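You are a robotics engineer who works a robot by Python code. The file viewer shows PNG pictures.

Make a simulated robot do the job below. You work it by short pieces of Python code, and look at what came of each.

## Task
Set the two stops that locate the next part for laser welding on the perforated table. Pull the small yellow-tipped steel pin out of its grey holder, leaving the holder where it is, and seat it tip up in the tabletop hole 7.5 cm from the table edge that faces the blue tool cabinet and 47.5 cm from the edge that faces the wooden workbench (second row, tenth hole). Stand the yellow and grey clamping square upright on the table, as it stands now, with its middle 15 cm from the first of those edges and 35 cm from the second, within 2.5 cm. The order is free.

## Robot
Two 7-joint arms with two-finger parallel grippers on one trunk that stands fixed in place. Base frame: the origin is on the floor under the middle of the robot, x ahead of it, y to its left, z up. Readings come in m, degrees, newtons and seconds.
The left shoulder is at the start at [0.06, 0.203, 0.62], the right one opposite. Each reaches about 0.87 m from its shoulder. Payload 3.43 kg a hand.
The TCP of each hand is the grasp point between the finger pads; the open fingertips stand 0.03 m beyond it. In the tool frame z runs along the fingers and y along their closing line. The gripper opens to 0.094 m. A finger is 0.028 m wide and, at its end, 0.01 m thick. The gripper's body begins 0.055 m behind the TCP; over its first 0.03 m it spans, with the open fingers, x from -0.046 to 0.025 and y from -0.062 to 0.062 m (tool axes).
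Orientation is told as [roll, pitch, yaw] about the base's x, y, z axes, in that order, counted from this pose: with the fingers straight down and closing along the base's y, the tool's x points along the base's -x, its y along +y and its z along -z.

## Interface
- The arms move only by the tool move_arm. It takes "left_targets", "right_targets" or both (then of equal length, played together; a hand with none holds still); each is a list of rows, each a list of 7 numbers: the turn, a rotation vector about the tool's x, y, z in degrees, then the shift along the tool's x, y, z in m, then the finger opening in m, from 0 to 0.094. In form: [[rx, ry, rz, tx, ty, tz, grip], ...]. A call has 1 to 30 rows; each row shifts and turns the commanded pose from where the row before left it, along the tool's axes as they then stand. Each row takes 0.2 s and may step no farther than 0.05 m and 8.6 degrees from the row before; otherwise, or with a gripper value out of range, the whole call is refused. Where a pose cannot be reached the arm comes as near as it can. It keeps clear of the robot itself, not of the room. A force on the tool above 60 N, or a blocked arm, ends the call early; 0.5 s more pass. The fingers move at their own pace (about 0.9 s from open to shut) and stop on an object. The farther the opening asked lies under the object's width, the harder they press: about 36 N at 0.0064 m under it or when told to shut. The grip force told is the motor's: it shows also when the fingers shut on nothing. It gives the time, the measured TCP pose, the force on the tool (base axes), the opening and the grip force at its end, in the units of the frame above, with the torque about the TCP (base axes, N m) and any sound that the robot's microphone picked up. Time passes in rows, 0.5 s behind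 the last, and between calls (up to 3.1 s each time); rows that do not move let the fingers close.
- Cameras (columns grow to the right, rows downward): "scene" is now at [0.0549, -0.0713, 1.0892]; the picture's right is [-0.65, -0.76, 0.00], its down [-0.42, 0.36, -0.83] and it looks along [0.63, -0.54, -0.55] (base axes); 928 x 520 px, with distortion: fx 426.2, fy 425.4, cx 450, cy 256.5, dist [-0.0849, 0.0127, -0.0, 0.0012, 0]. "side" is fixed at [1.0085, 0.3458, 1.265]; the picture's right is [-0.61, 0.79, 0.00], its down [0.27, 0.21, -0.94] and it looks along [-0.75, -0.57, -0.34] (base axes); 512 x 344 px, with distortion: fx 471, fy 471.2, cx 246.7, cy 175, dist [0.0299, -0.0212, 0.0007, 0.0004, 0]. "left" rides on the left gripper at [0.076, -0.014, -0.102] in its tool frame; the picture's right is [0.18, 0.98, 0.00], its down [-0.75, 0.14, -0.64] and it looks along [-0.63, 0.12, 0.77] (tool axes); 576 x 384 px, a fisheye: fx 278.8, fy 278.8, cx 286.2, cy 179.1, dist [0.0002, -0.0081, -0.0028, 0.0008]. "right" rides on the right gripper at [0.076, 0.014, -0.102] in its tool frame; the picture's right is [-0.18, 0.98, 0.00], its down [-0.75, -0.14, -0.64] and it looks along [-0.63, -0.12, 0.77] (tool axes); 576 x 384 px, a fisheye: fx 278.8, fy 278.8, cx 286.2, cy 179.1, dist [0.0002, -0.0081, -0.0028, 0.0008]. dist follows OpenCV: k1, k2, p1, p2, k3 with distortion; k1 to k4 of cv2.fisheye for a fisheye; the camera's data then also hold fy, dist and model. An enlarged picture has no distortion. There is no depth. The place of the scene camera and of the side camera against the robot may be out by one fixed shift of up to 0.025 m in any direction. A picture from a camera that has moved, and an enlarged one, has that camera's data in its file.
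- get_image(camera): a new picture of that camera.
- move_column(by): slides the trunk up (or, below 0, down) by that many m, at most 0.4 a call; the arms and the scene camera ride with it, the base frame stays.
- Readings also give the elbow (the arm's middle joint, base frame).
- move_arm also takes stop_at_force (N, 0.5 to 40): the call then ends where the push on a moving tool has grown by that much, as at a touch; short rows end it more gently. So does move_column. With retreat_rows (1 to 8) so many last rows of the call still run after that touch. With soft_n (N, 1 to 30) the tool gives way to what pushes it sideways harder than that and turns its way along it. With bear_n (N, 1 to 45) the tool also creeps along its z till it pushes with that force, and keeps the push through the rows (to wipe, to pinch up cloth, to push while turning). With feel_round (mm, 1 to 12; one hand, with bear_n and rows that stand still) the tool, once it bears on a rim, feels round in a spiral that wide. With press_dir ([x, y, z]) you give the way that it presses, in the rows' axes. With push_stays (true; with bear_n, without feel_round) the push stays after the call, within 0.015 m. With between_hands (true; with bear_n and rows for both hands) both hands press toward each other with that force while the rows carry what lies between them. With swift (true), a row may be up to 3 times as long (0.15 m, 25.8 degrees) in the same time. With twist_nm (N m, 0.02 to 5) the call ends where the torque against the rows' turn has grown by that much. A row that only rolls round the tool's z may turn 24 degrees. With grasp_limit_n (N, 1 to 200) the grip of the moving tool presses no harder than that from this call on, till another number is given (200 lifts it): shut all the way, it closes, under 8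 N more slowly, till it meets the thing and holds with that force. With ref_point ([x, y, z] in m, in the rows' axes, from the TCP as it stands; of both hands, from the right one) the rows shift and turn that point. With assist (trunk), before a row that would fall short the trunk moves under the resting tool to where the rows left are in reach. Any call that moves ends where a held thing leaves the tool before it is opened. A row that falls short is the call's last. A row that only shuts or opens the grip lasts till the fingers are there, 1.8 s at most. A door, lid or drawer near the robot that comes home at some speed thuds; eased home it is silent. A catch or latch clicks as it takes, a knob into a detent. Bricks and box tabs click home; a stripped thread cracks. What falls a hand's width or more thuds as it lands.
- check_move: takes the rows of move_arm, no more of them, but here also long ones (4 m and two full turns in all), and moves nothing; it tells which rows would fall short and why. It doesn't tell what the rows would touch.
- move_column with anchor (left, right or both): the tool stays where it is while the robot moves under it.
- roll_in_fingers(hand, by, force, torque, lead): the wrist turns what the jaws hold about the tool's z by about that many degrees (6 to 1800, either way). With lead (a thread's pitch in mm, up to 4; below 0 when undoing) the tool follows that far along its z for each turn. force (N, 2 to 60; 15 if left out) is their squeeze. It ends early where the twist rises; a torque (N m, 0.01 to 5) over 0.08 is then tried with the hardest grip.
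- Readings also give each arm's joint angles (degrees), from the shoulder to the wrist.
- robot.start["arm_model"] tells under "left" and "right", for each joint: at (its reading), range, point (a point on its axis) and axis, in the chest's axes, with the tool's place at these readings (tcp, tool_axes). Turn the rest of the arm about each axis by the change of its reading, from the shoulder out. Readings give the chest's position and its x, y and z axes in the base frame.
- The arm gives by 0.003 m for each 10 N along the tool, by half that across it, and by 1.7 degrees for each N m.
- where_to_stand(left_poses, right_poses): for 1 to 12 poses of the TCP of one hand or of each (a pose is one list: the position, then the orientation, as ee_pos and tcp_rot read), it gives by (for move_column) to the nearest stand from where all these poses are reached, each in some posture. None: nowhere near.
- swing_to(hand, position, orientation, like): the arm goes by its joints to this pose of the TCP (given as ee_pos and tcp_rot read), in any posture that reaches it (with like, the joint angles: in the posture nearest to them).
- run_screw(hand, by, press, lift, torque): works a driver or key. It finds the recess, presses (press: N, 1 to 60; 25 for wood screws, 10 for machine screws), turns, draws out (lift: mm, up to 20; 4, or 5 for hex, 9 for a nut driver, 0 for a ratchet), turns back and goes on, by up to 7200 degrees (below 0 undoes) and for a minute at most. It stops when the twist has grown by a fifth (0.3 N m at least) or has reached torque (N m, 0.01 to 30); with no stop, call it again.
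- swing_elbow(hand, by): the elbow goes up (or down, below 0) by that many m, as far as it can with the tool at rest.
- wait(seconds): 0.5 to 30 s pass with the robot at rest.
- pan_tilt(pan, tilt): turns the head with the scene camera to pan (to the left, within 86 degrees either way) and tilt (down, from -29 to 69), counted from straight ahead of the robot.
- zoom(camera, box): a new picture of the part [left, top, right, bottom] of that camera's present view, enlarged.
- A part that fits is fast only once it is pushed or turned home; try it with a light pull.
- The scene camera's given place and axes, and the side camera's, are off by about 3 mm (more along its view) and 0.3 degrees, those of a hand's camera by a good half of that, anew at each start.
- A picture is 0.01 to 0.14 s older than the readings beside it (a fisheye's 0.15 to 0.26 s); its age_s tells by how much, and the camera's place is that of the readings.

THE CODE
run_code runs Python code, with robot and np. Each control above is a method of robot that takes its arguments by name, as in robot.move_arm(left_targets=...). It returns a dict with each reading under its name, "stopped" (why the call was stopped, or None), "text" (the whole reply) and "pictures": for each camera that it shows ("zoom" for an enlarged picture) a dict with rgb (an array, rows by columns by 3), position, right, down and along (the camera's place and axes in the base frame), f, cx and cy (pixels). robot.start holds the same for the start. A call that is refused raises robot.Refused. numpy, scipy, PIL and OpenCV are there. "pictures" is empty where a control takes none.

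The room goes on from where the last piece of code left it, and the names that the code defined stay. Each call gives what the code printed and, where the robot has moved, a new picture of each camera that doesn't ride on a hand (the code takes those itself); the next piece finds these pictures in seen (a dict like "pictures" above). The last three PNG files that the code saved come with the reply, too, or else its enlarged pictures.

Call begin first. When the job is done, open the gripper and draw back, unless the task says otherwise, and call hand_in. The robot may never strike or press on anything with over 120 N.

Request:
begin()

```text
The code runs in /workdir/runs/start0.
time: 0.0
left_ee_pos: [0.4249, 0.2039, 0.8819]
left_tcp_rot: [0.0, 0.1, 0.0]
left_wrist_force: [0.2, 0.0, 0.1]
left_moment: [0.03, 0.01, -0.01]
left_finger_gap: 0.0938
left_grip_force: 0.1
left_joint angles: [-24.8, 10.4, -1.3, 66.2, -19.4, 110.6, 17.8]
left_elbow: [0.1472, 0.2777, 0.9456]
right_ee_pos: [0.1506, -0.4741, 0.8537]
right_tcp_rot: [0.0, 0.0, 0.1]
right_wrist_force: [-0.2, -0.1, 0.0]
right_moment: [0.01, -0.01, -0.02]
right_finger_gap: 0.0939
right_grip_force: 0.1
right_joint angles: [69.4, -27.6, 7.8, 88.2, -5.8, 101.3, -64.0]
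right_elbow: [0.0167, -0.1991, 0.9657]
trunk travel left (down, up): [-0.175, 0.075]
chest position: [0.0004, -0.0009, 0.6185]
chest axes: [[1.0, 0.0, -0.0012], [0.0, 1.0, 0.0003], [0.0012, -0.0003, 1.0]]
head pan, tilt: [-40.3, 33.6]
at 0 s; pictures: scene, side
```

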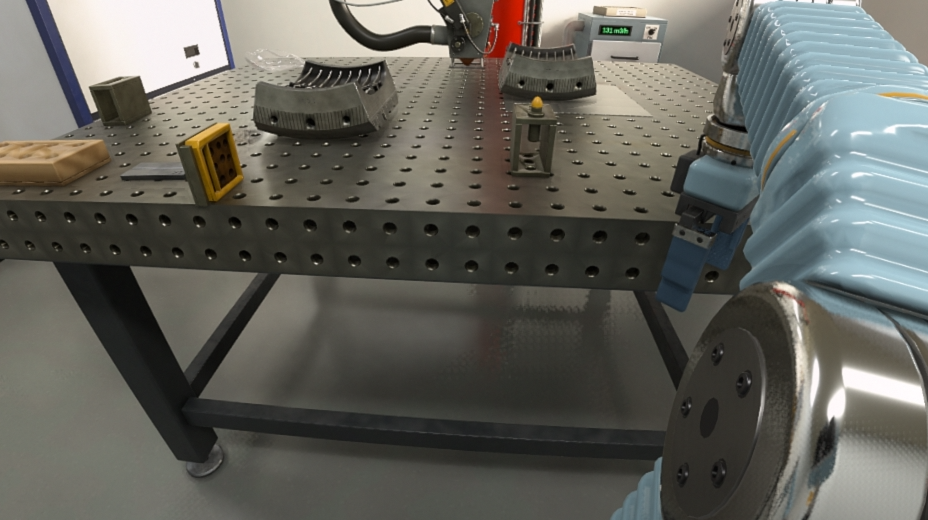

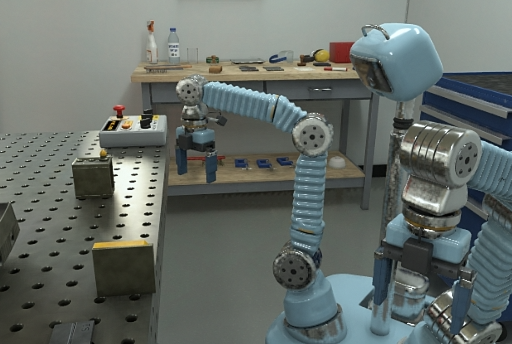

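```python
import json
from PIL import Image
print(robot.start.keys())
for k,v in robot.start['pictures'].items():
    print(k,{a:(b if a!='rgb' else b.shape) for a,b in v.items()})
print(robot.start['arm_model'])
def save(p,name,scale=1):
    im=Image.fromarray(p['rgb'])
    if scale!=1: im=im.resize((int(im.width*scale),int(im.height*scale)),Image.LANCZOS)
    im.save(name)
r=robot.zoom(camera='scene',box=[450,70,620,200]); save(r['pictures']['zoom'],'a.png'); z1=r['pictures']['zoom']
print({a:(b if a!='rgb' else b.shape) for a,b in z1.items()})
r=robot.zoom(camera='scene',box=[130,100,300,230]); save(r['pictures']['zoom'],'b.png'); z2=r['pictures']['zoom']
r=robot.zoom(camera='side',box=[0,90,256,344]); save(r['pictures']['zoom'],'c.png'); z3=r['pictures']['zoom']
```

```text
dict_keys(['stopped', 'text', 'time', 'left_ee_pos', 'left_tcp_rot', 'left_wrist_force', 'left_moment', 'left_finger_gap', 'left_grip_force', 'left_joint angles', 'left_elbow', 'right_ee_pos', 'right_tcp_rot', 'right_wrist_force', 'right_moment', 'right_finger_gap', 'right_grip_force', 'right_joint angles', 'right_elbow', 'trunk travel left (down, up)', 'chest position', 'chest axes', 'head pan, tilt', 'pictures', 'arm_model'])
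scene {'position': array([ 0.0549, -0.0713,  1.0892]), 'right': array([-6.474e-01, -7.622e-01,  5.000e-04]), 'down': array([-0.4224,  0.3582, -0.8326]), 'along': array([ 0.6344, -0.5392, -0.5539]), 'f': 426.2, 'cx': 450.0, 'cy': 256.5, 'fy': 425.4, 'dist': array([-0.0849,  0.0127, -0.    ,  0.0012,  0.    ]), 'model': 'radial', 'age_s': 0.104, 'rgb': (520, 928, 3)}
right {'position': array([ 0.0747, -0.4601,  0.9571]), 'right': array([1.838e-01, 9.830e-01, 4.000e-04]), 'down': array([ 0.7537, -0.1413,  0.6419]), 'along': array([ 0.631 , -0.1177, -0.7668]), 'f': 278.8, 'cx': 286.2, 'cy': 179.1, 'fy': 278.8, 'dist': array([ 0.0002, -0.0081, -0.0028,  0.0008]), 'model': 'fisheye', 'age_s': 0.187, 'rgb': (384, 576, 3)}
left {'position': array([0.3497, 0.189 , 0.984 ]), 'right': array([-0.1836,  0.983 , -0.    ]), 'down': array([0.7553, 0.1411, 0.64  ]), 'along': array([ 0.6291,  0.1175, -0.7684]), 'f': 278.8, 'cx': 286.2, 'cy': 179.1, 'fy': 278.8, 'dist': array([ 0.0002, -0.0081, -0.0028,  0.0008]), 'model': 'fisheye', 'age_s': 0.223, 'rgb': (384, 576, 3)}
side {'position': array([1.0085, 0.3458, 1.265 ]), 'right': array([-0.6083,  0.7937,  0.    ]), 'down': array([ 0.2683,  0.2056, -0.9411]), 'along': array([-0.747 , -0.5724, -0.338 ]), 'f': 471.0, 'cx': 246.7, 'cy': 175.0, 'fy': 471.2, 'dist': array([ 0.0299, -0.0212,  0.0007,  0.0004,  0.    ]), 'model': 'radial', 'age_s': 0.099, 'rgb': (344, 512, 3)}
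{'left': {'at': [-24.84, 10.37, -1.29, 66.24, -19.37, 110.56, 17.84], 'range': [[-129.0, 129.0], [-84.0, 118.0], [-147.0, 147.0], [2.0, 147.0], [-164.0, 164.0], [-115.0, 115.0], [-172.0, 172.0]], 'point': [[0.0594, 0.1475, -0.151], [0.0592, 0.203, 0.0011], [0.0759, 0.2305, 0.0989], [0.1478, 0.2788, 0.3259], [0.2303, 0.265, 0.3939], [0.4222, 0.2032, 0.4699], [0.4223, 0.2032, 0.3999]], 'axis': [[-0.0011, 0.3432, 0.9393], [0.4205, 0.8523, -0.3109], [-0.1621, -0.2666, -0.9501], [0.4004, 0.8622, -0.3103], [-0.8908, 0.2867, -0.3526], [0.3063, 0.9519, 0.0002], [-0.0014, 0.0003, 1.0]], 'slides': [False, False, False, False, False, False, False], 'tcp': [0.4224, 0.2031, 0.2649], 'tool_axes': [[-1.0, 0.0, -0.0014], [0.0, 1.0, -0.0003], [0.0014, -0.0003, -1.0]]}, 'right': {'at': [69.38, -27.6, 7.77, 88.25, -5.8, 101.27, -63.96], 'range': [[-129.0, 129.0], [-84.0, 118.0], [-147.0, 147.0], [2.0, 147.0], [-164.0, 164.0], [-115.0, 115.0], [-172.0, 172.0]], 'point': [[0.0594, -0.1472, -0.1509], [0.0592, -0.2026, 0.0012], [0.0423, -0.1919, 0.1022], [0.0187, -0.1993, 0.3439], [0.0559, -0.2839, 0.3995], [0.1486, -0.4737, 0.4418], [0.1487, -0.4737, 0.3718]], 'axis': [[0.0011, 0.3426, -0.9395], [0.9358, 0.3308, 0.1218], [-0.1643, 0.1037, 0.981], [0.8851, 0.4546, 0.1002], [0.4303, -0.8811, 0.1964], [0.8985, 0.439, 0.0011], [0.0014, -0.0003, -1.0]], 'slides': [False, False, False, False, False, False, False], 'tcp': [0.1489, -0.4737, 0.2368], 'tool_axes': [[-1.0, 0.0, -0.0014], [0.0, 1.0, -0.0003], [0.0014, -0.0003, -1.0]]}}
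{'position': array([ 0.0549, -0.0713,  1.0892]), 'right': array([-6.474e-01, -7.622e-01,  5.000e-04]), 'down': array([-0.4224,  0.3582, -0.8326]), 'along': array([ 0.6344, -0.5392, -0.5539]), 'f': 1627.2, 'cx': 130.2, 'cy': 734.6, 'age_s': 0.104, 'rgb': (518, 928, 3)}
at 0 s; pictures: a.png, b.png, c.png
```

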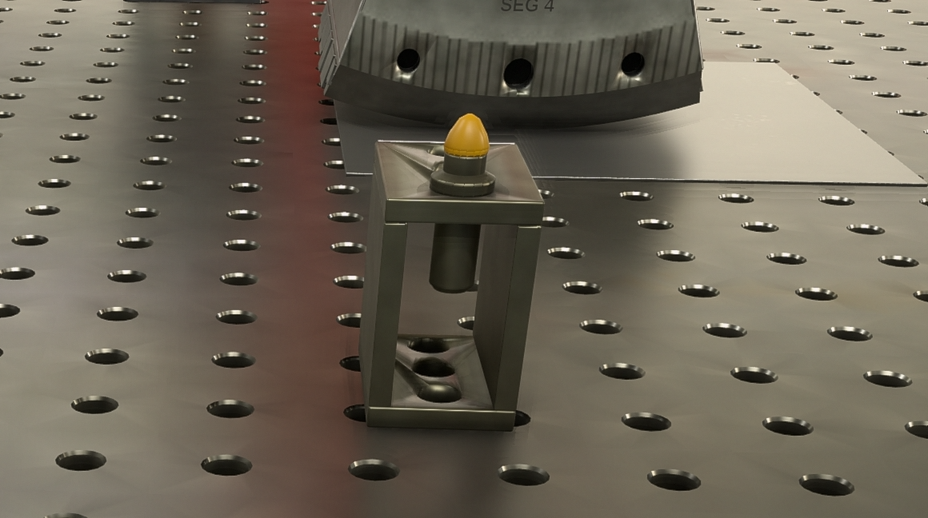

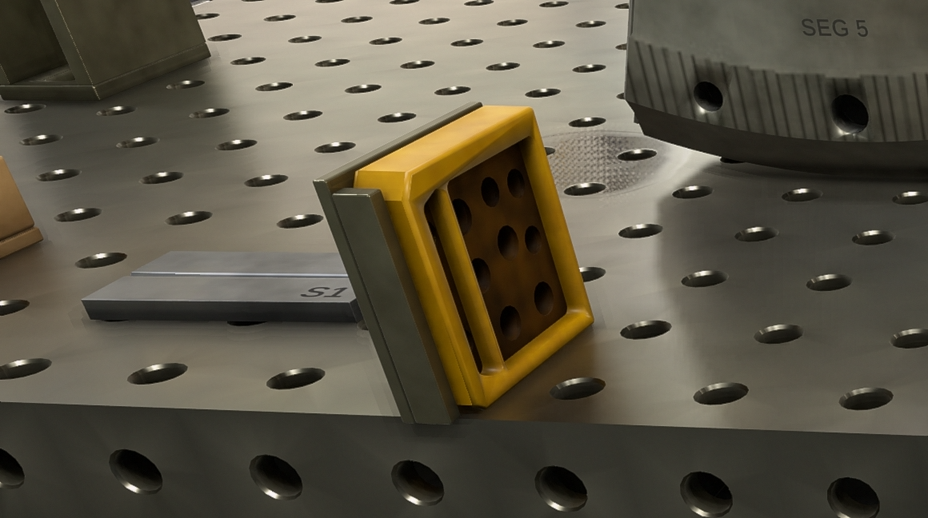

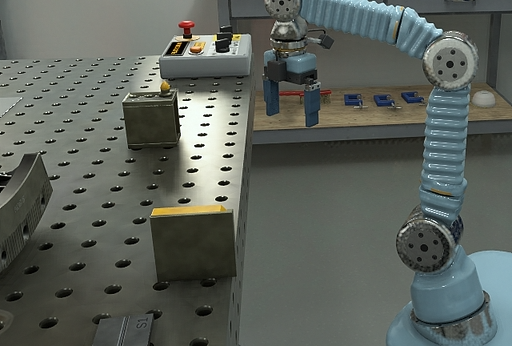

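```python
import cv2
from scipy.spatial.transform import Rotation as Rot
def Kof(p):
    return np.array([[p['f'],0,p['cx']],[0,p.get('fy',p['f']),p['cy']],[0,0,1.]])
def Rof(p):
    R=np.array([p['right'],p['down'],p['along']],float)
    u,s,vt=np.linalg.svd(R); return u@vt
def rays(p,uv):
    uv=np.atleast_2d(np.array(uv,float)).reshape(-1,1,2)
    K=Kof(p)
    if 'dist' in p and p.get('model')=='fisheye':
        n=cv2.fisheye.undistortPoints(uv,K,np.array(p['dist'],float)).reshape(-1,2)
    elif 'dist' in p:
        n=cv2.undistortPointsIter(uv,K,np.array(p['dist'],float),None,None,(3,100,1e-10)).reshape(-1,2)
    else:
        n=(uv.reshape(-1,2)-K[:2,2])/np.array([K[0,0],K[1,1]])
    d=np.c_[n,np.ones(len(n))]@Rof(p)
    return d/np.linalg.norm(d,axis=1)[:,None]
def onz(p,uv,z):
    d=rays(p,uv); o=np.array(p['position'],float)
    return o+d*((z-o[2])/d[:,2])[:,None]
def proj(p,X):
    X=np.atleast_2d(np.array(X,float)); c=(X-p['position'])@Rof(p).T
    K=Kof(p)
    if 'dist' in p and p.get('model')=='fisheye':
        return cv2.fisheye.projectPoints(c.reshape(-1,1,3),np.zeros(3),np.zeros(3),K,np.array(p['dist'],float))[0].reshape(-1,2)
    d=np.array(p['dist'],float) if 'dist' in p else np.zeros(5)
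    return cv2.projectPoints(c.reshape(-1,1,3),np.zeros(3),np.zeros(3),K,d)[0].reshape(-1,2)
def tri(obs):
    A=np.zeros((3,3));b=np.zeros(3)
    L=[]
    for p,uv in obs:
        d=rays(p,uv)[0];M=np.eye(3)-np.outer(d,d);A+=M;b+=M@p['position'];L.append((M,p['position']))
    X=np.linalg.solve(A,b)
    return X,[float(np.linalg.norm(M@(X-o))) for M,o in L]
np.set_printoptions(precision=4,suppress=True)
s0=robot.start['pictures']
print('pin tip',tri([(z1,[469,113]),(z3,[166,80])]))
print('sq corner',tri([(z2,[314,181]),(z3,[233,209])]))
print('sq corner',tri([(z2,[403,421]),(z3,[234,277])]))
save(s0['right'],'a.png',1.6);save(s0['left'],'b.png',1.6)
r=robot.pan_tilt(pan=-80,tilt=25)
r=robot.get_image(camera='scene'); sR=r['pictures']['scene']; save(sR,'c.png')
r=robot.pan_tilt(pan=-45,tilt=33)
```

```text
pin tip (array([ 0.4051, -0.5141,  0.9655]), [0.0013193438281834894, 0.0013193438281831852])
sq corner (array([ 0.6076, -0.1305,  0.9401]), [0.0017638043114018035, 0.0017638043114020145])
sq corner (array([ 0.6131, -0.1307,  0.8591]), [0.0015674547997830536, 0.0015674547997832123])
at 3 s; pictures: scene, side, a.png, b.png, c.png
```

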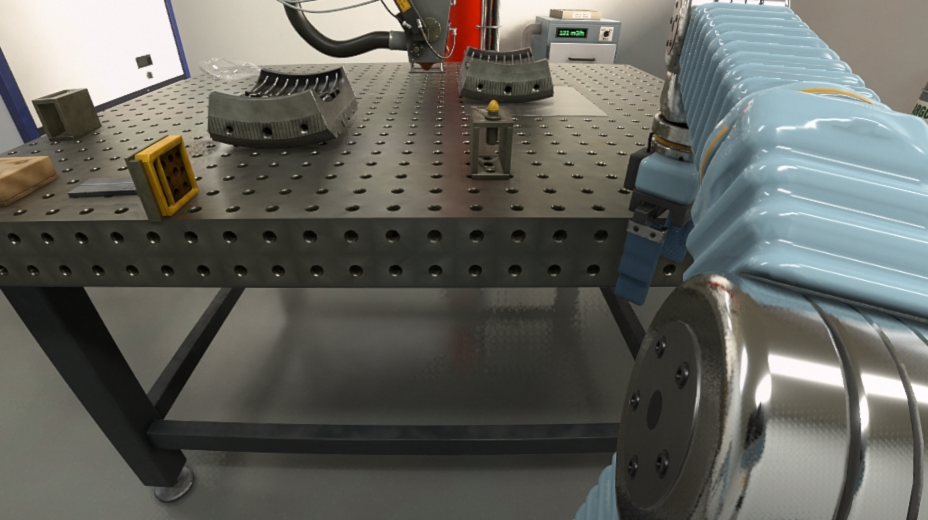

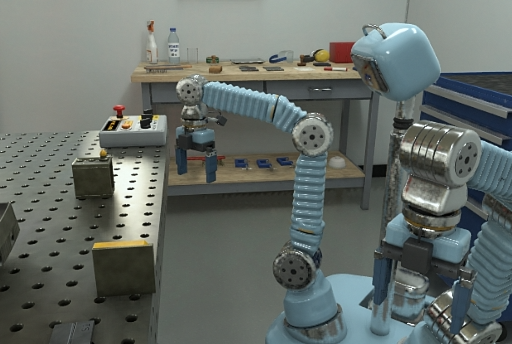

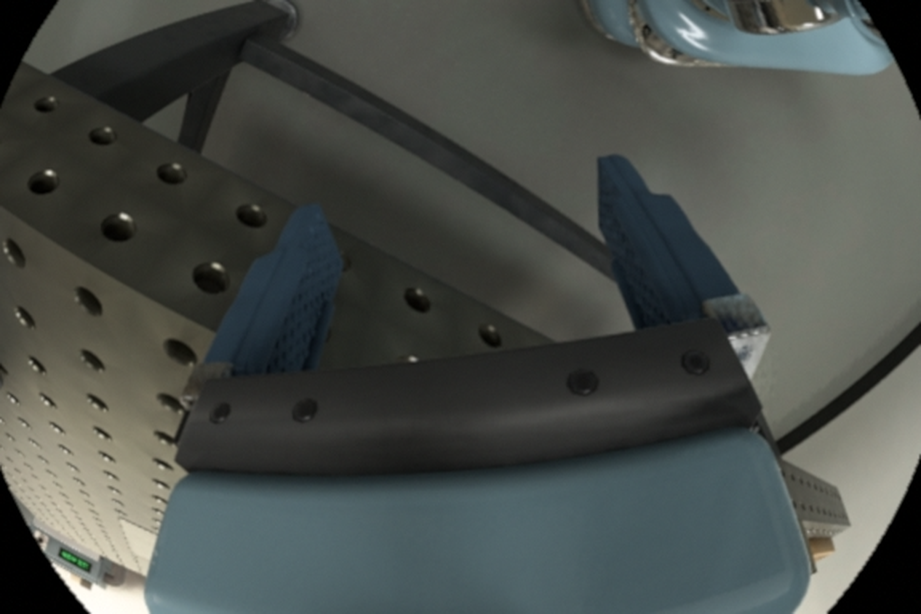

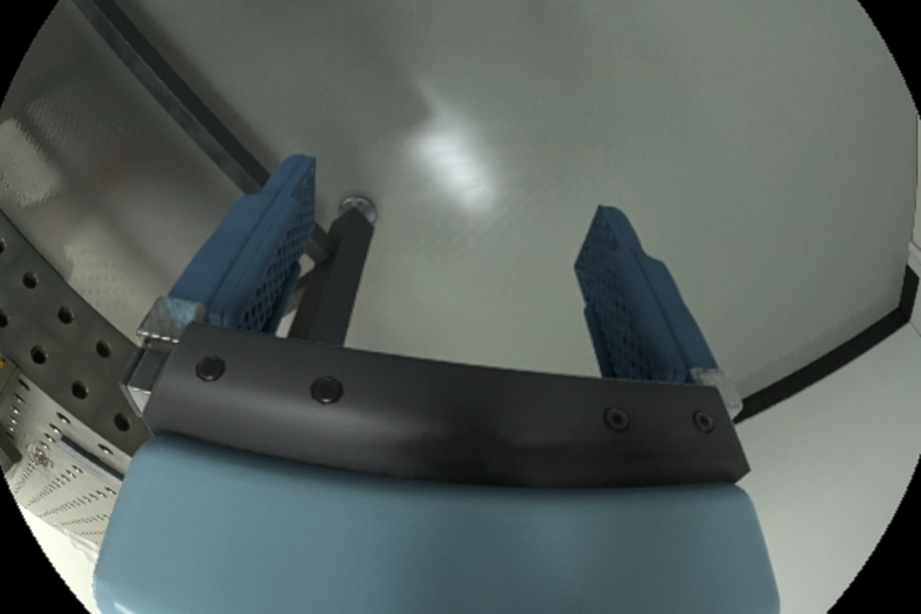

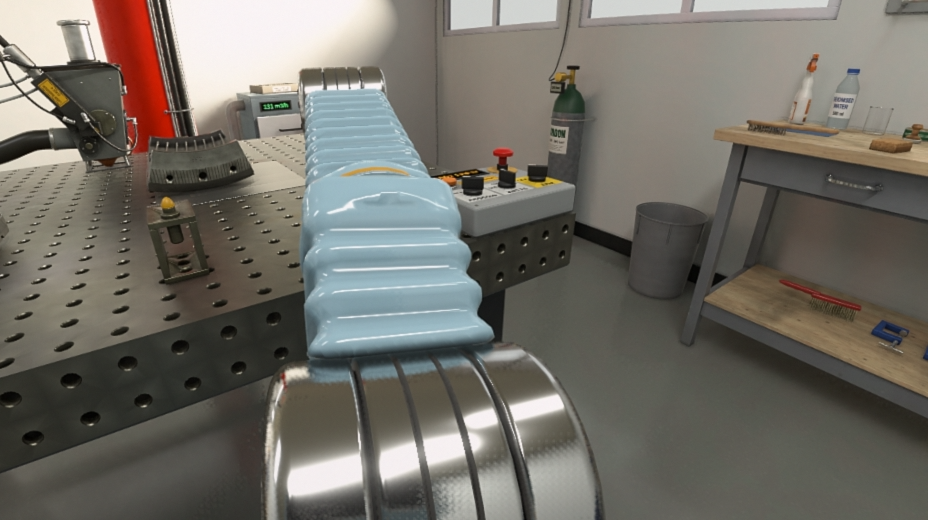

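```python
print(onz(sR,[[575,212],[480,238],[0,373],[300,291]],0.86))
r=robot.move_column(by=0.07); print(r['text'])
r=robot.pan_tilt(pan=-62,tilt=30)
r=robot.zoom(camera='side',box=[60,95,200,189]); zs1=r['pictures']['zoom']; save(zs1,'a.png',2)
r=robot.zoom(camera='side',box=[40,160,200,268]); zs2=r['pictures']['zoom']; save(zs2,'b.png',2)
```

```text
[[-0.1031 -0.8528  0.86  ]
 [ 0.0494 -0.703   0.86  ]
 [ 0.4445 -0.3099  0.86  ]
 [ 0.2387 -0.5056  0.86  ]]
time: 4.3
left_ee_pos: [0.4249, 0.2032, 0.9511]
left_tcp_rot: [0.0, 0.2, 0.0]
left_wrist_force: [-0.1, -0.4, 0.5]
left_moment: [-0.02, 0.0, 0.01]
left_finger_gap: 0.0938
left_grip_force: 0.1
left_joint angles: [-25.0, 10.3, -1.6, 66.4, -19.3, 110.5, 17.8]
left_elbow: [0.1483, 0.2787, 1.0169]
right_ee_pos: [0.151, -0.4751, 0.9228]
right_tcp_rot: [0.1, 0.0, 0.1]
right_wrist_force: [0.2, -0.5, -0.1]
right_moment: [0.0, -0.01, 0.02]
right_finger_gap: 0.0939
right_grip_force: 0.1
right_joint angles: [69.4, -27.6, 7.8, 88.3, -5.8, 101.2, -63.9]
right_elbow: [0.0194, -0.1999, 1.0315]
trunk travel left (down, up): [-0.245, 0.005]
chest position: [0.0009, -0.0006, 0.6893]
chest axes: [[1.0, 0.0, -0.0012], [0.0, 1.0, 0.0003], [0.0012, -0.0003, 1.0]]
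head pan, tilt: [-45.1, 33.1]
at 6 s; pictures: scene, side, a.png, b.png
```

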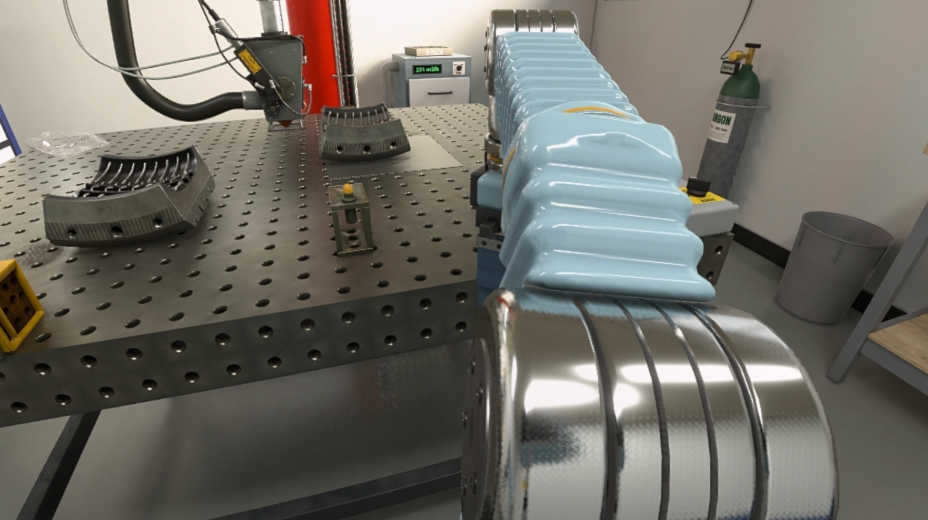

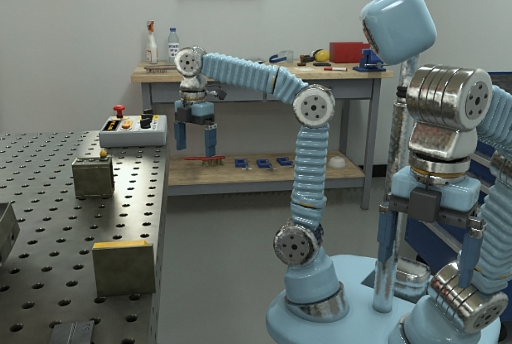

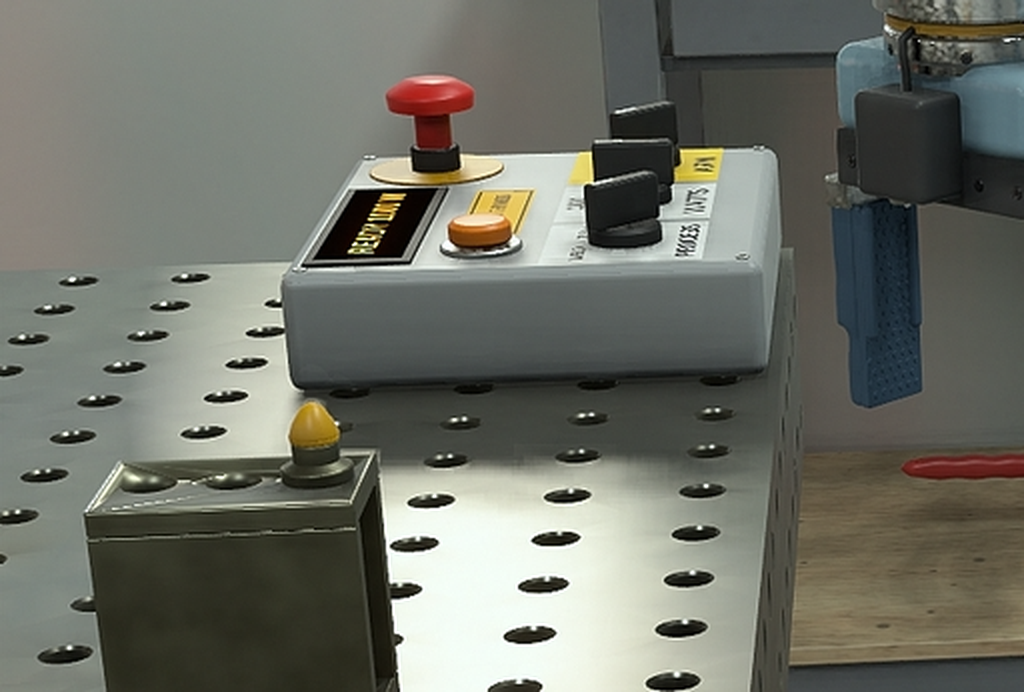

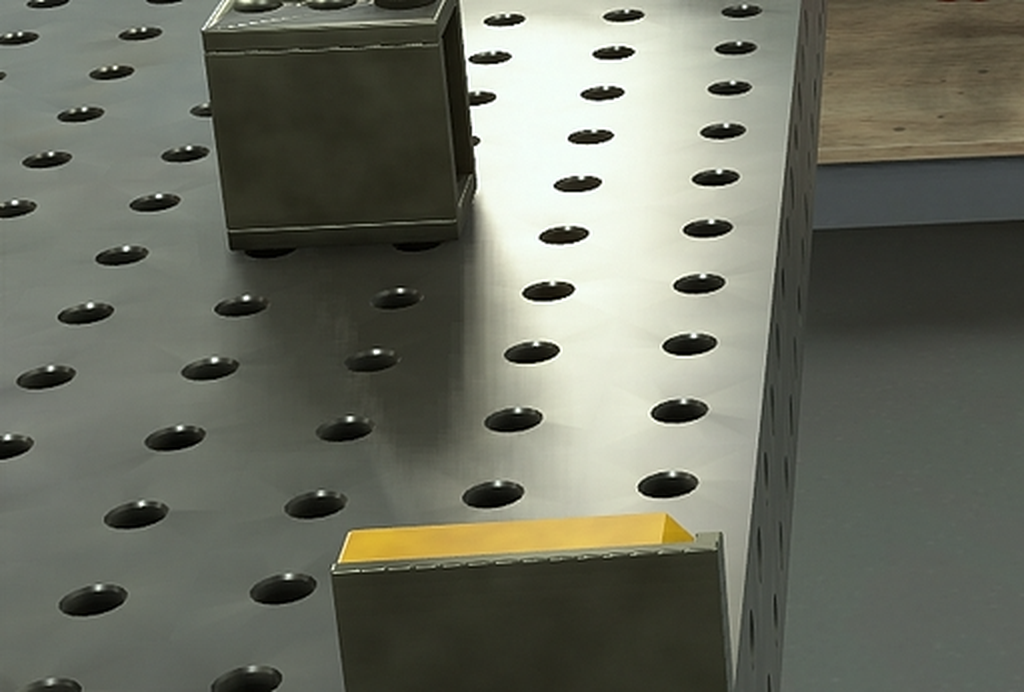

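```python
A1=np.array([[719,380],[714,413],[708,451],[702,490],[695,533],[688,578],[681,627],[672,681]])/2-0.25
A2=np.array([[597,384],[587,418],[577,455],[567,495],[555,538],[543,584],[530,634]])/2-0.25
A3=np.array([[191,277],[170,305],[147,335],[124,367],[99,400],[72,436],[44,475],[17,516]])/2-.25
for z in (0.86,):
    print(onz(zs1,A1,z));print(onz(zs1,A2,z));print(onz(zs1,A3,z))
    print('corner',onz(zs1,[[793/2,248/2]],z), onz(zs1,[[0,270/2],[270/2,262/2]],z))
B1=np.array([[742,11],[736,48],[730,88],[723,131],[716,177],[708,228],[699,283],[690,344],[679,410],[668,484]])/2-.25
print(onz(zs2,B1,0.86))
S1=np.array([[80,460],[226,465],[373,470],[523,475],[674,480],[826,485]])
print(onz(z1,S1,0.86))
S2=np.array([[94,405],[230,409],[645,422],[787,426]])
print(onz(z1,S2,0.86))
```

```text
[[ 0.0741 -0.7098  0.86  ]
 [ 0.1078 -0.676   0.86  ]
 [ 0.1442 -0.6397  0.86  ]
 [ 0.1789 -0.6049  0.86  ]
 [ 0.2147 -0.5693  0.86  ]
 [ 0.2494 -0.5346  0.86  ]
 [ 0.2843 -0.4994  0.86  ]
 [ 0.32   -0.464   0.86  ]]
[[ 0.1089 -0.7455  0.86  ]
 [ 0.1436 -0.7113  0.86  ]
 [ 0.1786 -0.6762  0.86  ]
 [ 0.2138 -0.6405  0.86  ]
 [ 0.2492 -0.6052  0.86  ]
 [ 0.2843 -0.5699  0.86  ]
 [ 0.3195 -0.5344  0.86  ]]
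[[ 0.1064 -1.0299  0.86  ]
 [ 0.1419 -0.9947  0.86  ]
 [ 0.1777 -0.9593  0.86  ]
 [ 0.2133 -0.9233  0.86  ]
 [ 0.248  -0.8889  0.86  ]
 [ 0.2834 -0.8537  0.86  ]
 [ 0.3189 -0.8177  0.86  ]
 [ 0.3531 -0.7817  0.86  ]]
corner [[-0.1003 -0.8482  0.86  ]] [[ 0.1532 -1.1105  0.86  ]
 [ 0.0677 -1.0235  0.86  ]]
[[ 0.1786 -0.6047  0.86  ]
 [ 0.2139 -0.5695  0.86  ]
 [ 0.2492 -0.5341  0.86  ]
 [ 0.2845 -0.499   0.86  ]
 [ 0.3192 -0.4642  0.86  ]
 [ 0.3547 -0.4288  0.86  ]
 [ 0.3898 -0.3939  0.86  ]
 [ 0.4252 -0.3583  0.86  ]
 [ 0.4602 -0.3235  0.86  ]
 [ 0.4956 -0.288   0.86  ]]
[[ 0.4572 -0.3908  0.86  ]
 [ 0.4221 -0.4259  0.86  ]
 [ 0.3871 -0.4609  0.86  ]
 [ 0.352  -0.4962  0.86  ]
 [ 0.317  -0.5314  0.86  ]
 [ 0.2822 -0.5664  0.86  ]]
[[ 0.4918 -0.4252  0.86  ]
 [ 0.4569 -0.4605  0.86  ]
 [ 0.3522 -0.5656  0.86  ]
 [ 0.3174 -0.6011  0.86  ]]
at 6 s; pictures: none, as the robot has not moved
```

```python
R0=np.diag([-1.,1,-1])
def rpy2R(a): return Rot.from_euler('xyz',a,degrees=True).as_matrix()@R0
def R2rpy(R): return Rot.from_matrix(R@R0.T).as_euler('xyz',degrees=True)
eu=np.array([1,1,0])/np.sqrt(2); ev=np.array([1,-1,0])/np.sqrt(2); ez=np.array([0,0,1.])
ZT=0.858
H=np.array([0.283,-0.568,0]); C=H-0.475*eu-0.075*ev
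def T(u,v,z): return C+u*eu+v*ev+z*ez
def UV(X):
    X=np.array(X,float); return np.stack([(X-C)@eu,(X-C)@ev,X[...,2]],-1)
def tilt(th,yaw=-45): return rpy2R([0,-th,yaw])
print(tilt(30))
st=robot.wait(seconds=0.5)
def pose(): return np.array(st['right_ee_pos']),rpy2R(st['right_tcp_rot'])
def mkrows(p0,Ra,p1,Rb,g,ds=0.02,da=5,n=None):
    rv=Rot.from_matrix(Ra.T@Rb).as_rotvec()
    if n is None: n=max(1,int(np.ceil(np.linalg.norm(p1-p0)/ds)),int(np.ceil(np.degrees(np.linalg.norm(rv))/da)))
    rows=[];R=Ra.copy()
    for i in range(n):
        rows.append([*map(float,np.degrees(rv/n)),*map(float,R.T@((p1-p0)/n)),float(g)])
        R=R@Rot.from_rotvec(rv/n).as_matrix()
    return rows
def show():
    p,R=pose()
    print('t',st['time'],'pos',p,'uvz',UV(p),'rpy',st['right_tcp_rot'],'F',st['right_wrist_force'],'M',st['right_moment'],'gap',st['right_finger_gap'],st['right_grip_force'],'stop',st['stopped'])
    print('   q',st['right_joint angles'],'elbow uvz',UV(st['right_elbow']))
def path(wps,g,ds=0.02,da=5):
    p,R=pose(); rows=[]
    for p1,R1 in wps:
        rows+=mkrows(p,R,np.array(p1),R1,g,ds,da); p,R=np.array(p1),R1
    return rows
def run(rows,**kw):
    global st
    for i in range(0,len(rows),30):
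        st=robot.move_arm(right_targets=rows[i:i+30],**kw)
        if st['stopped']: print(st['text']); break
    show()
def chk(wps,g=0.09):
    rows=path(wps,g,ds=0.1,da=20)
    print(robot.check_move(right_targets=rows)['text'])
show()
print('pin',UV([0.4051,-0.5141,0.9655]),'sq',UV([0.6076,-0.1305,0.9401]))
print('left hand',UV(st['left_ee_pos']))
chk([(T(0.44,-0.06,0.99),tilt(15,-20)),(T(0.59,0.03,0.99),tilt(35)),(T(0.59,0.13,1.03),tilt(35))])
chk([(T(0.44,-0.06,0.99),tilt(15,-20)),(T(0.59,0.0,0.99),tilt(45)),(T(0.99,-0.05,0.99),tilt(45)),(T(0.99,0.04,0.91),tilt(45)),(T(0.99,0.04,0.96),tilt(45)),(T(0.35,0.04,0.96),tilt(45)),(T(0.35,0.15,0.91),tilt(45))])
```

```text
[[-0.6124  0.7071  0.3536]
 [ 0.6124  0.7071 -0.3536]
 [-0.5    -0.     -0.866 ]]
t 6.0 pos [ 0.1509 -0.4749  0.9233] uvz [ 0.4474 -0.0842  0.9233] rpy [0.0, 0.0, 0.1] F [0.9, -0.4, 0.1] M [-0.02, 0.01, -0.01] gap 0.0939 0.1 stop None
   q [69.4, -27.6, 7.8, 88.2, -5.8, 101.3, -63.9] elbow uvz [ 0.5489 -0.3717  1.0315]
pin [0.5995 0.1232 0.9655] sq [ 1.0139 -0.0048  0.9401]
left hand [ 1.1204 -0.3701  0.9515]
every row is in reach
every row is in reach
at 6 s; pictures: scene, side
```

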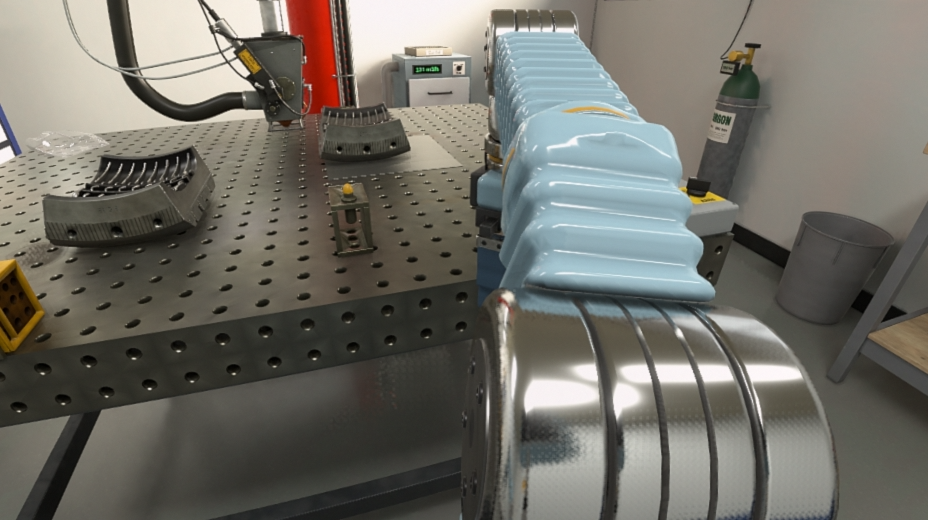

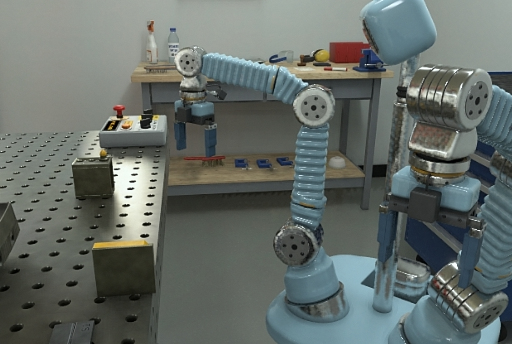

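```python
run(path([(T(0.45,-0.06,0.98),tilt(12,-18)),(T(0.475,0.02,0.98),tilt(30))],0.094))
def cam(n='right'):
    return robot.get_image(camera=n)['pictures'][n]
def zoom(n,box):
    return robot.zoom(camera=n,box=[int(b) for b in box])['pictures']['zoom']
h1=cam(); save(h1,'a.png',1.6)
run(path([(T(0.60,0.05,0.99),tilt(30))],0.094))
h2=cam(); save(h2,'b.png',1.6)
```

```text
t 9.6 pos [ 0.2424 -0.528   0.9811] uvz [0.4746 0.018  0.9811] rpy [-0.3, -30.0, -45.0] F [0.0, 0.0, 0.8] M [0.01, 0.04, 0.0] gap 0.0939 0.0 stop None
   q [81.6, -28.3, 16.4, 82.0, 9.9, 78.8, -20.4] elbow uvz [ 0.5809 -0.3567  1.0348]
t 11.6 pos [ 0.353  -0.4629  0.9906] uvz [0.5988 0.0502 0.9906] rpy [0.1, -29.7, -45.3] F [0.6, 0.6, 1.8] M [-0.03, 0.0, 0.0] gap 0.0939 0.1 stop None
   q [90.6, -28.8, 40.6, 77.6, 7.9, 79.0, -2.8] elbow uvz [ 0.6101 -0.3416  1.0337]
at 12 s; pictures: scene, side, a.png, b.png
```

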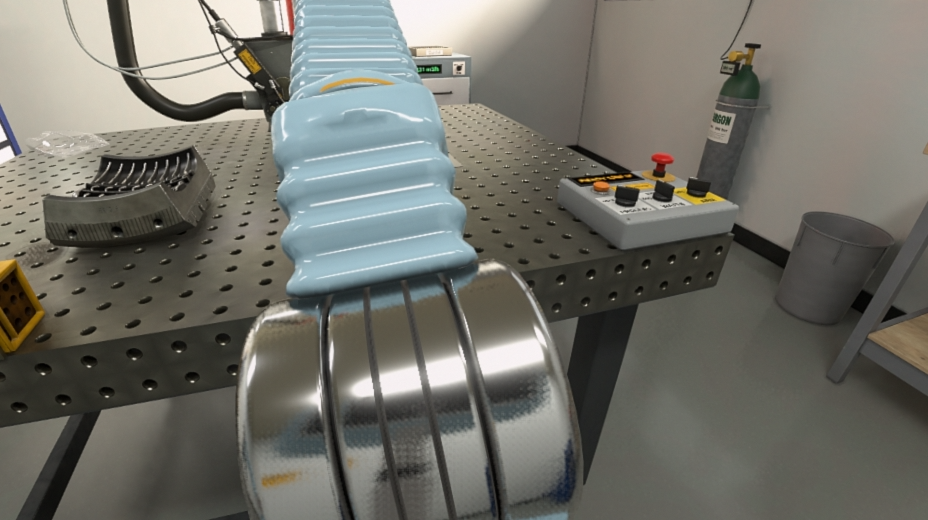

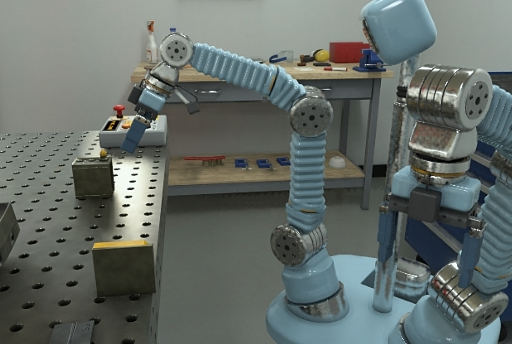

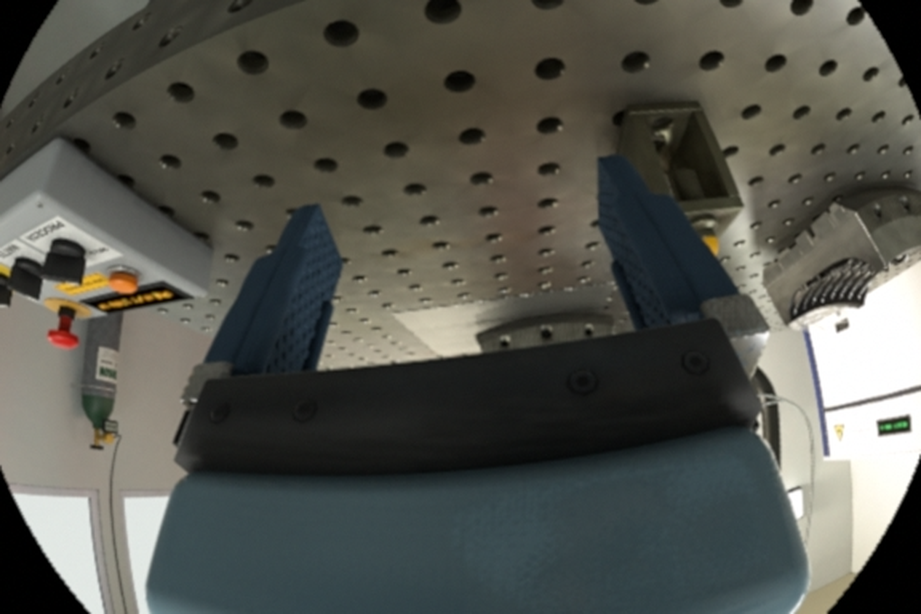

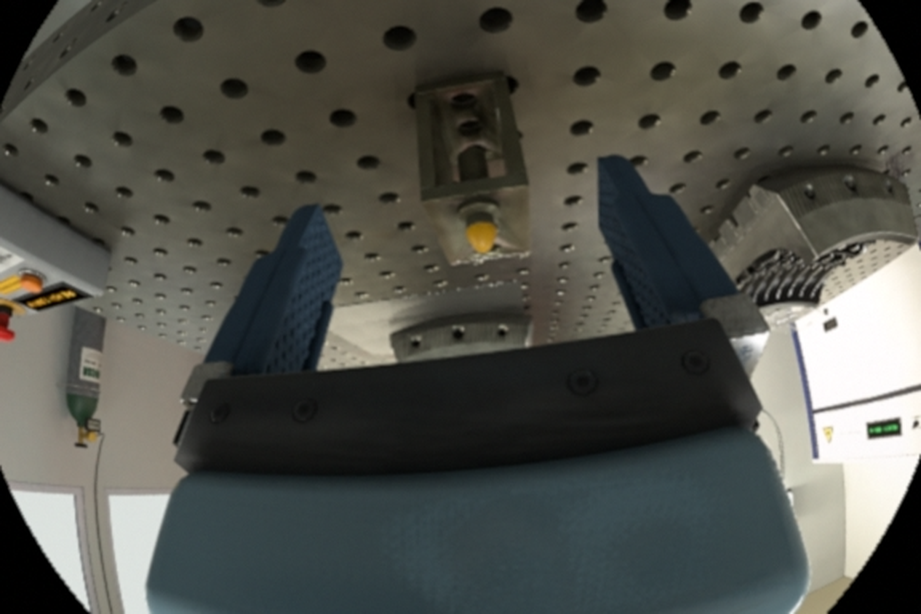

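```python
from PIL import ImageDraw
def overlay(p,name,scale=1.6,pts=None,grid=True,rot=False):
    im=Image.fromarray(p['rgb']).resize((int(p['rgb'].shape[1]*scale),int(p['rgb'].shape[0]*scale)),Image.LANCZOS)
    d=ImageDraw.Draw(im)
    def mark(X,c,r=2):
        X=np.array(X)
        if (X-p['position'])@p['along']<0.02: return
        q=(proj(p,X)[0]+0.5)*scale-0.5
        if np.all(np.abs(q)<1e4): d.ellipse([q[0]-r,q[1]-r,q[0]+r,q[1]+r],outline=c)
    if grid:
        for i in range(26):
            for j in range(6):
                mark(T(0.025+0.05*i,0.025+0.05*j,ZT),'lime' if (i,j)==(9,1) else 'red',4 if (i,j)==(9,1) else 2)
    for X in (pts if pts is not None else []): mark(X,'cyan')
    if rot: im=im.rotate(180)
    im.save(name)
overlay(h1,'a.png')
zp1=zoom('right',[228,60,372,170]); save(zp1,'b.png',1.6)
print({a:(b if a!='rgb' else b.shape) for a,b in zp1.items()})
zc=zoom('scene',[470,150,760,320]); overlay(zc,'c.png',1.0,pts=[T(0,0,ZT)])
```

```text
{'position': array([ 0.2826, -0.3693,  1.0419]), 'right': array([0.8115, 0.5769, 0.0931]), 'down': array([ 0.1334, -0.338 ,  0.9316]), 'along': array([ 0.5689, -0.7437, -0.3513]), 'f': 1017.3, 'cx': 229.9, 'cy': 544.2, 'age_s': 0.202, 'rgb': (576, 576, 3)}
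at 12 s; pictures: a.png, b.png, c.png
```

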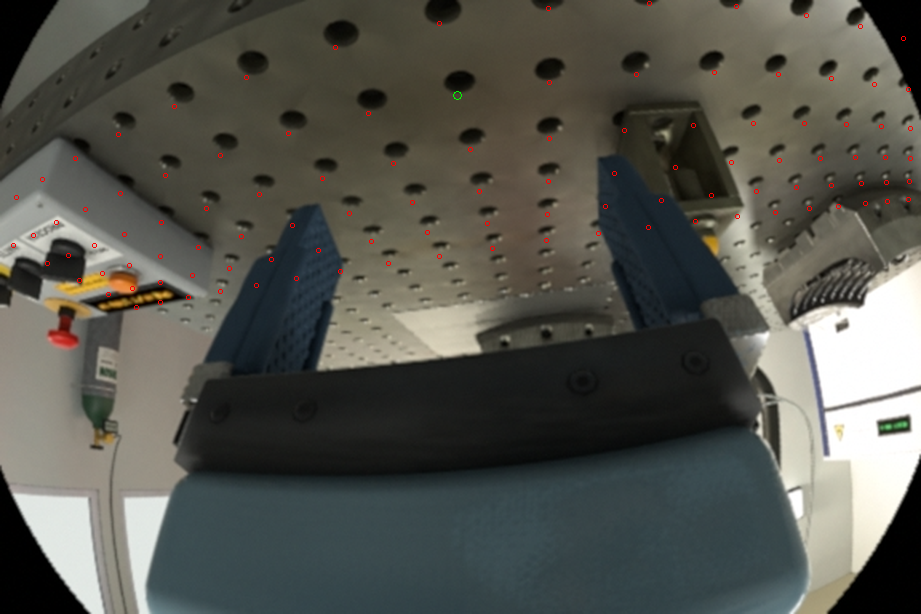

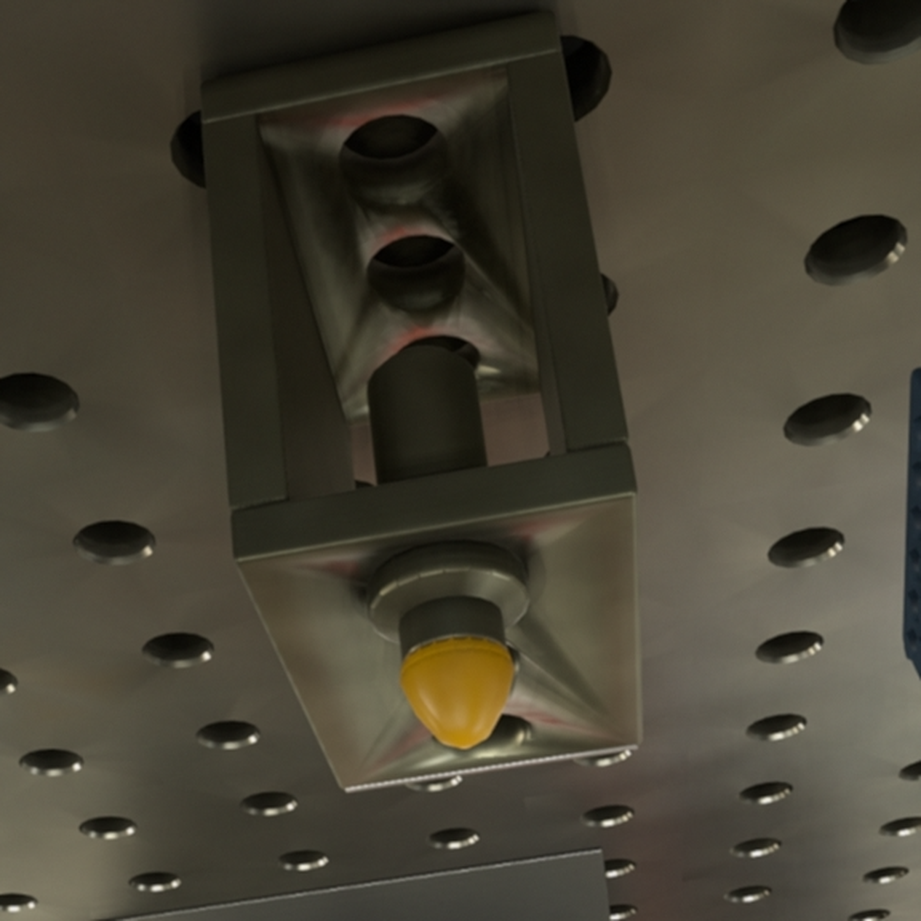

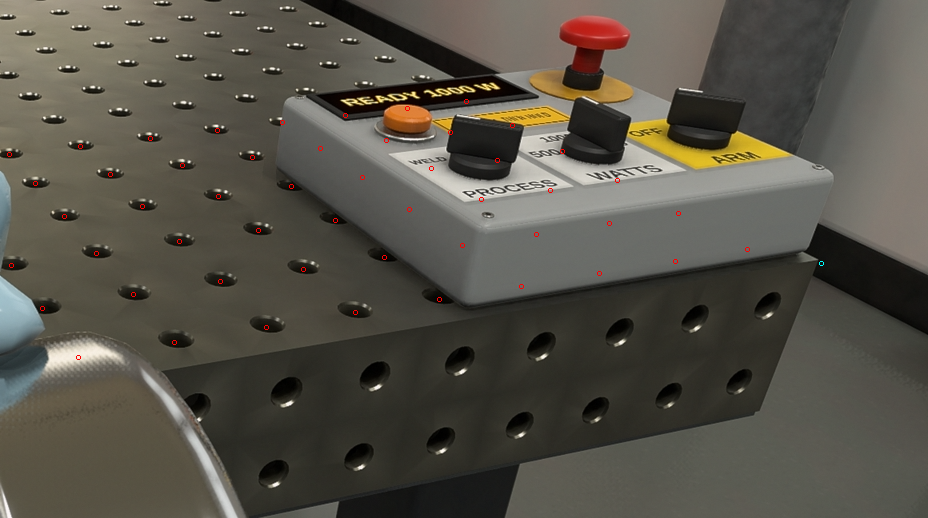

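```python
from scipy.optimize import least_squares
o1={(9,0):(442,9),(8,0):(341,33),(7,0):(253,62),(6,0):(181,92),(5,0):(124,120),(9,1):(459,81),(8,1):(372,98),(7,1):(293,119),(6,1):(226,141),(10,1):(550,68),(11,1):(636,62),(12,1):(712,60),(13,1):(776,63),(9,2):(472,136),(8,2):(397,149),(7,2):(326,164),(10,2):(550,125),(9,3):(482,178),(10,3):(549,169),(8,3):(415,188)}
o2={(12,1):(496,19),(11,1):(399,37),(10,1):(311,61),(9,1):(235,88),(13,1):(591,10),(14,1):(678,8),(8,0):(124,64),(9,0):(188,28),(10,2):(343,117),(9,2):(272,136),(13,2):(587,75),(14,2):(663,71),(13,3):(582,127),(10,3):(368,162),(15,2):(730,70)}
def tabpt(x,i,j):
    a=np.radians(45+x[3]); e1=np.array([np.cos(a),np.sin(a),0]); e2=np.array([np.sin(a),-np.cos(a),0])
    return np.array([x[0],x[1],x[2]])+(i-9)*0.05*e1+(j-1)*0.05*e2
def res(x,sets):
    r=[]
    for p,o,s in sets:
        for (i,j),q in o.items():
            r+=list(proj(p,tabpt(x,i,j))[0]-((np.array(q)+.5)/s-.5))
    return r
for sets in ([(h1,o1,1.6)],[(h2,o2,1.6)],[(h1,o1,1.6),(h2,o2,1.6)]):
    f=least_squares(res,[0.283,-0.568,0.858,0],args=(sets,))
    print(f.x,UV(f.x[:3]),np.std(f.fun))
```

```text
[ 0.2838 -0.5653  0.8481  0.0326] [0.4774 0.0736 0.8481] 0.3113928880041222
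[ 0.2855 -0.5643  0.8485 -0.3448] [0.4794 0.0741 0.8485] 0.3311326386085567
[ 0.2846 -0.5649  0.8483 -0.2407] [0.4783 0.074  0.8483] 0.7662415620874901
at 12 s; pictures: none, as the robot has not moved
```

```python
ZT=0.849
H=np.array([0.2846,-0.5649,0]); C=H-0.475*eu-0.075*ev
run(path([(T(0.62,-0.02,0.99),tilt(35)),(T(0.88,-0.02,0.97),tilt(40))],0.094))
h3=cam(); overlay(h3,'a.png',rot=True)
q=proj(h3,T(0.995,0.04,0.89))[0]; print(q)
zq1=zoom('right',[q[0]-75,max(0,q[1]-75),q[0]+75,max(0,q[1]-75)+150]); overlay(zq1,'b.png',rot=True)
```

```text
t 16.3 pos [ 0.5045 -0.2097  0.9729] uvz [ 0.8817 -0.0207  0.9729] rpy [0.4, -40.2, -44.7] F [-0.2, -0.8, -0.7] M [-0.03, 0.02, 0.0] gap 0.0939 0.1 stop None
   q [100.3, -54.7, 63.9, 75.5, 21.9, 75.5, 21.0] elbow uvz [ 0.752  -0.4078  0.9781]
[423.73    61.9253]
at 16 s; pictures: scene, side, a.png, b.png
```

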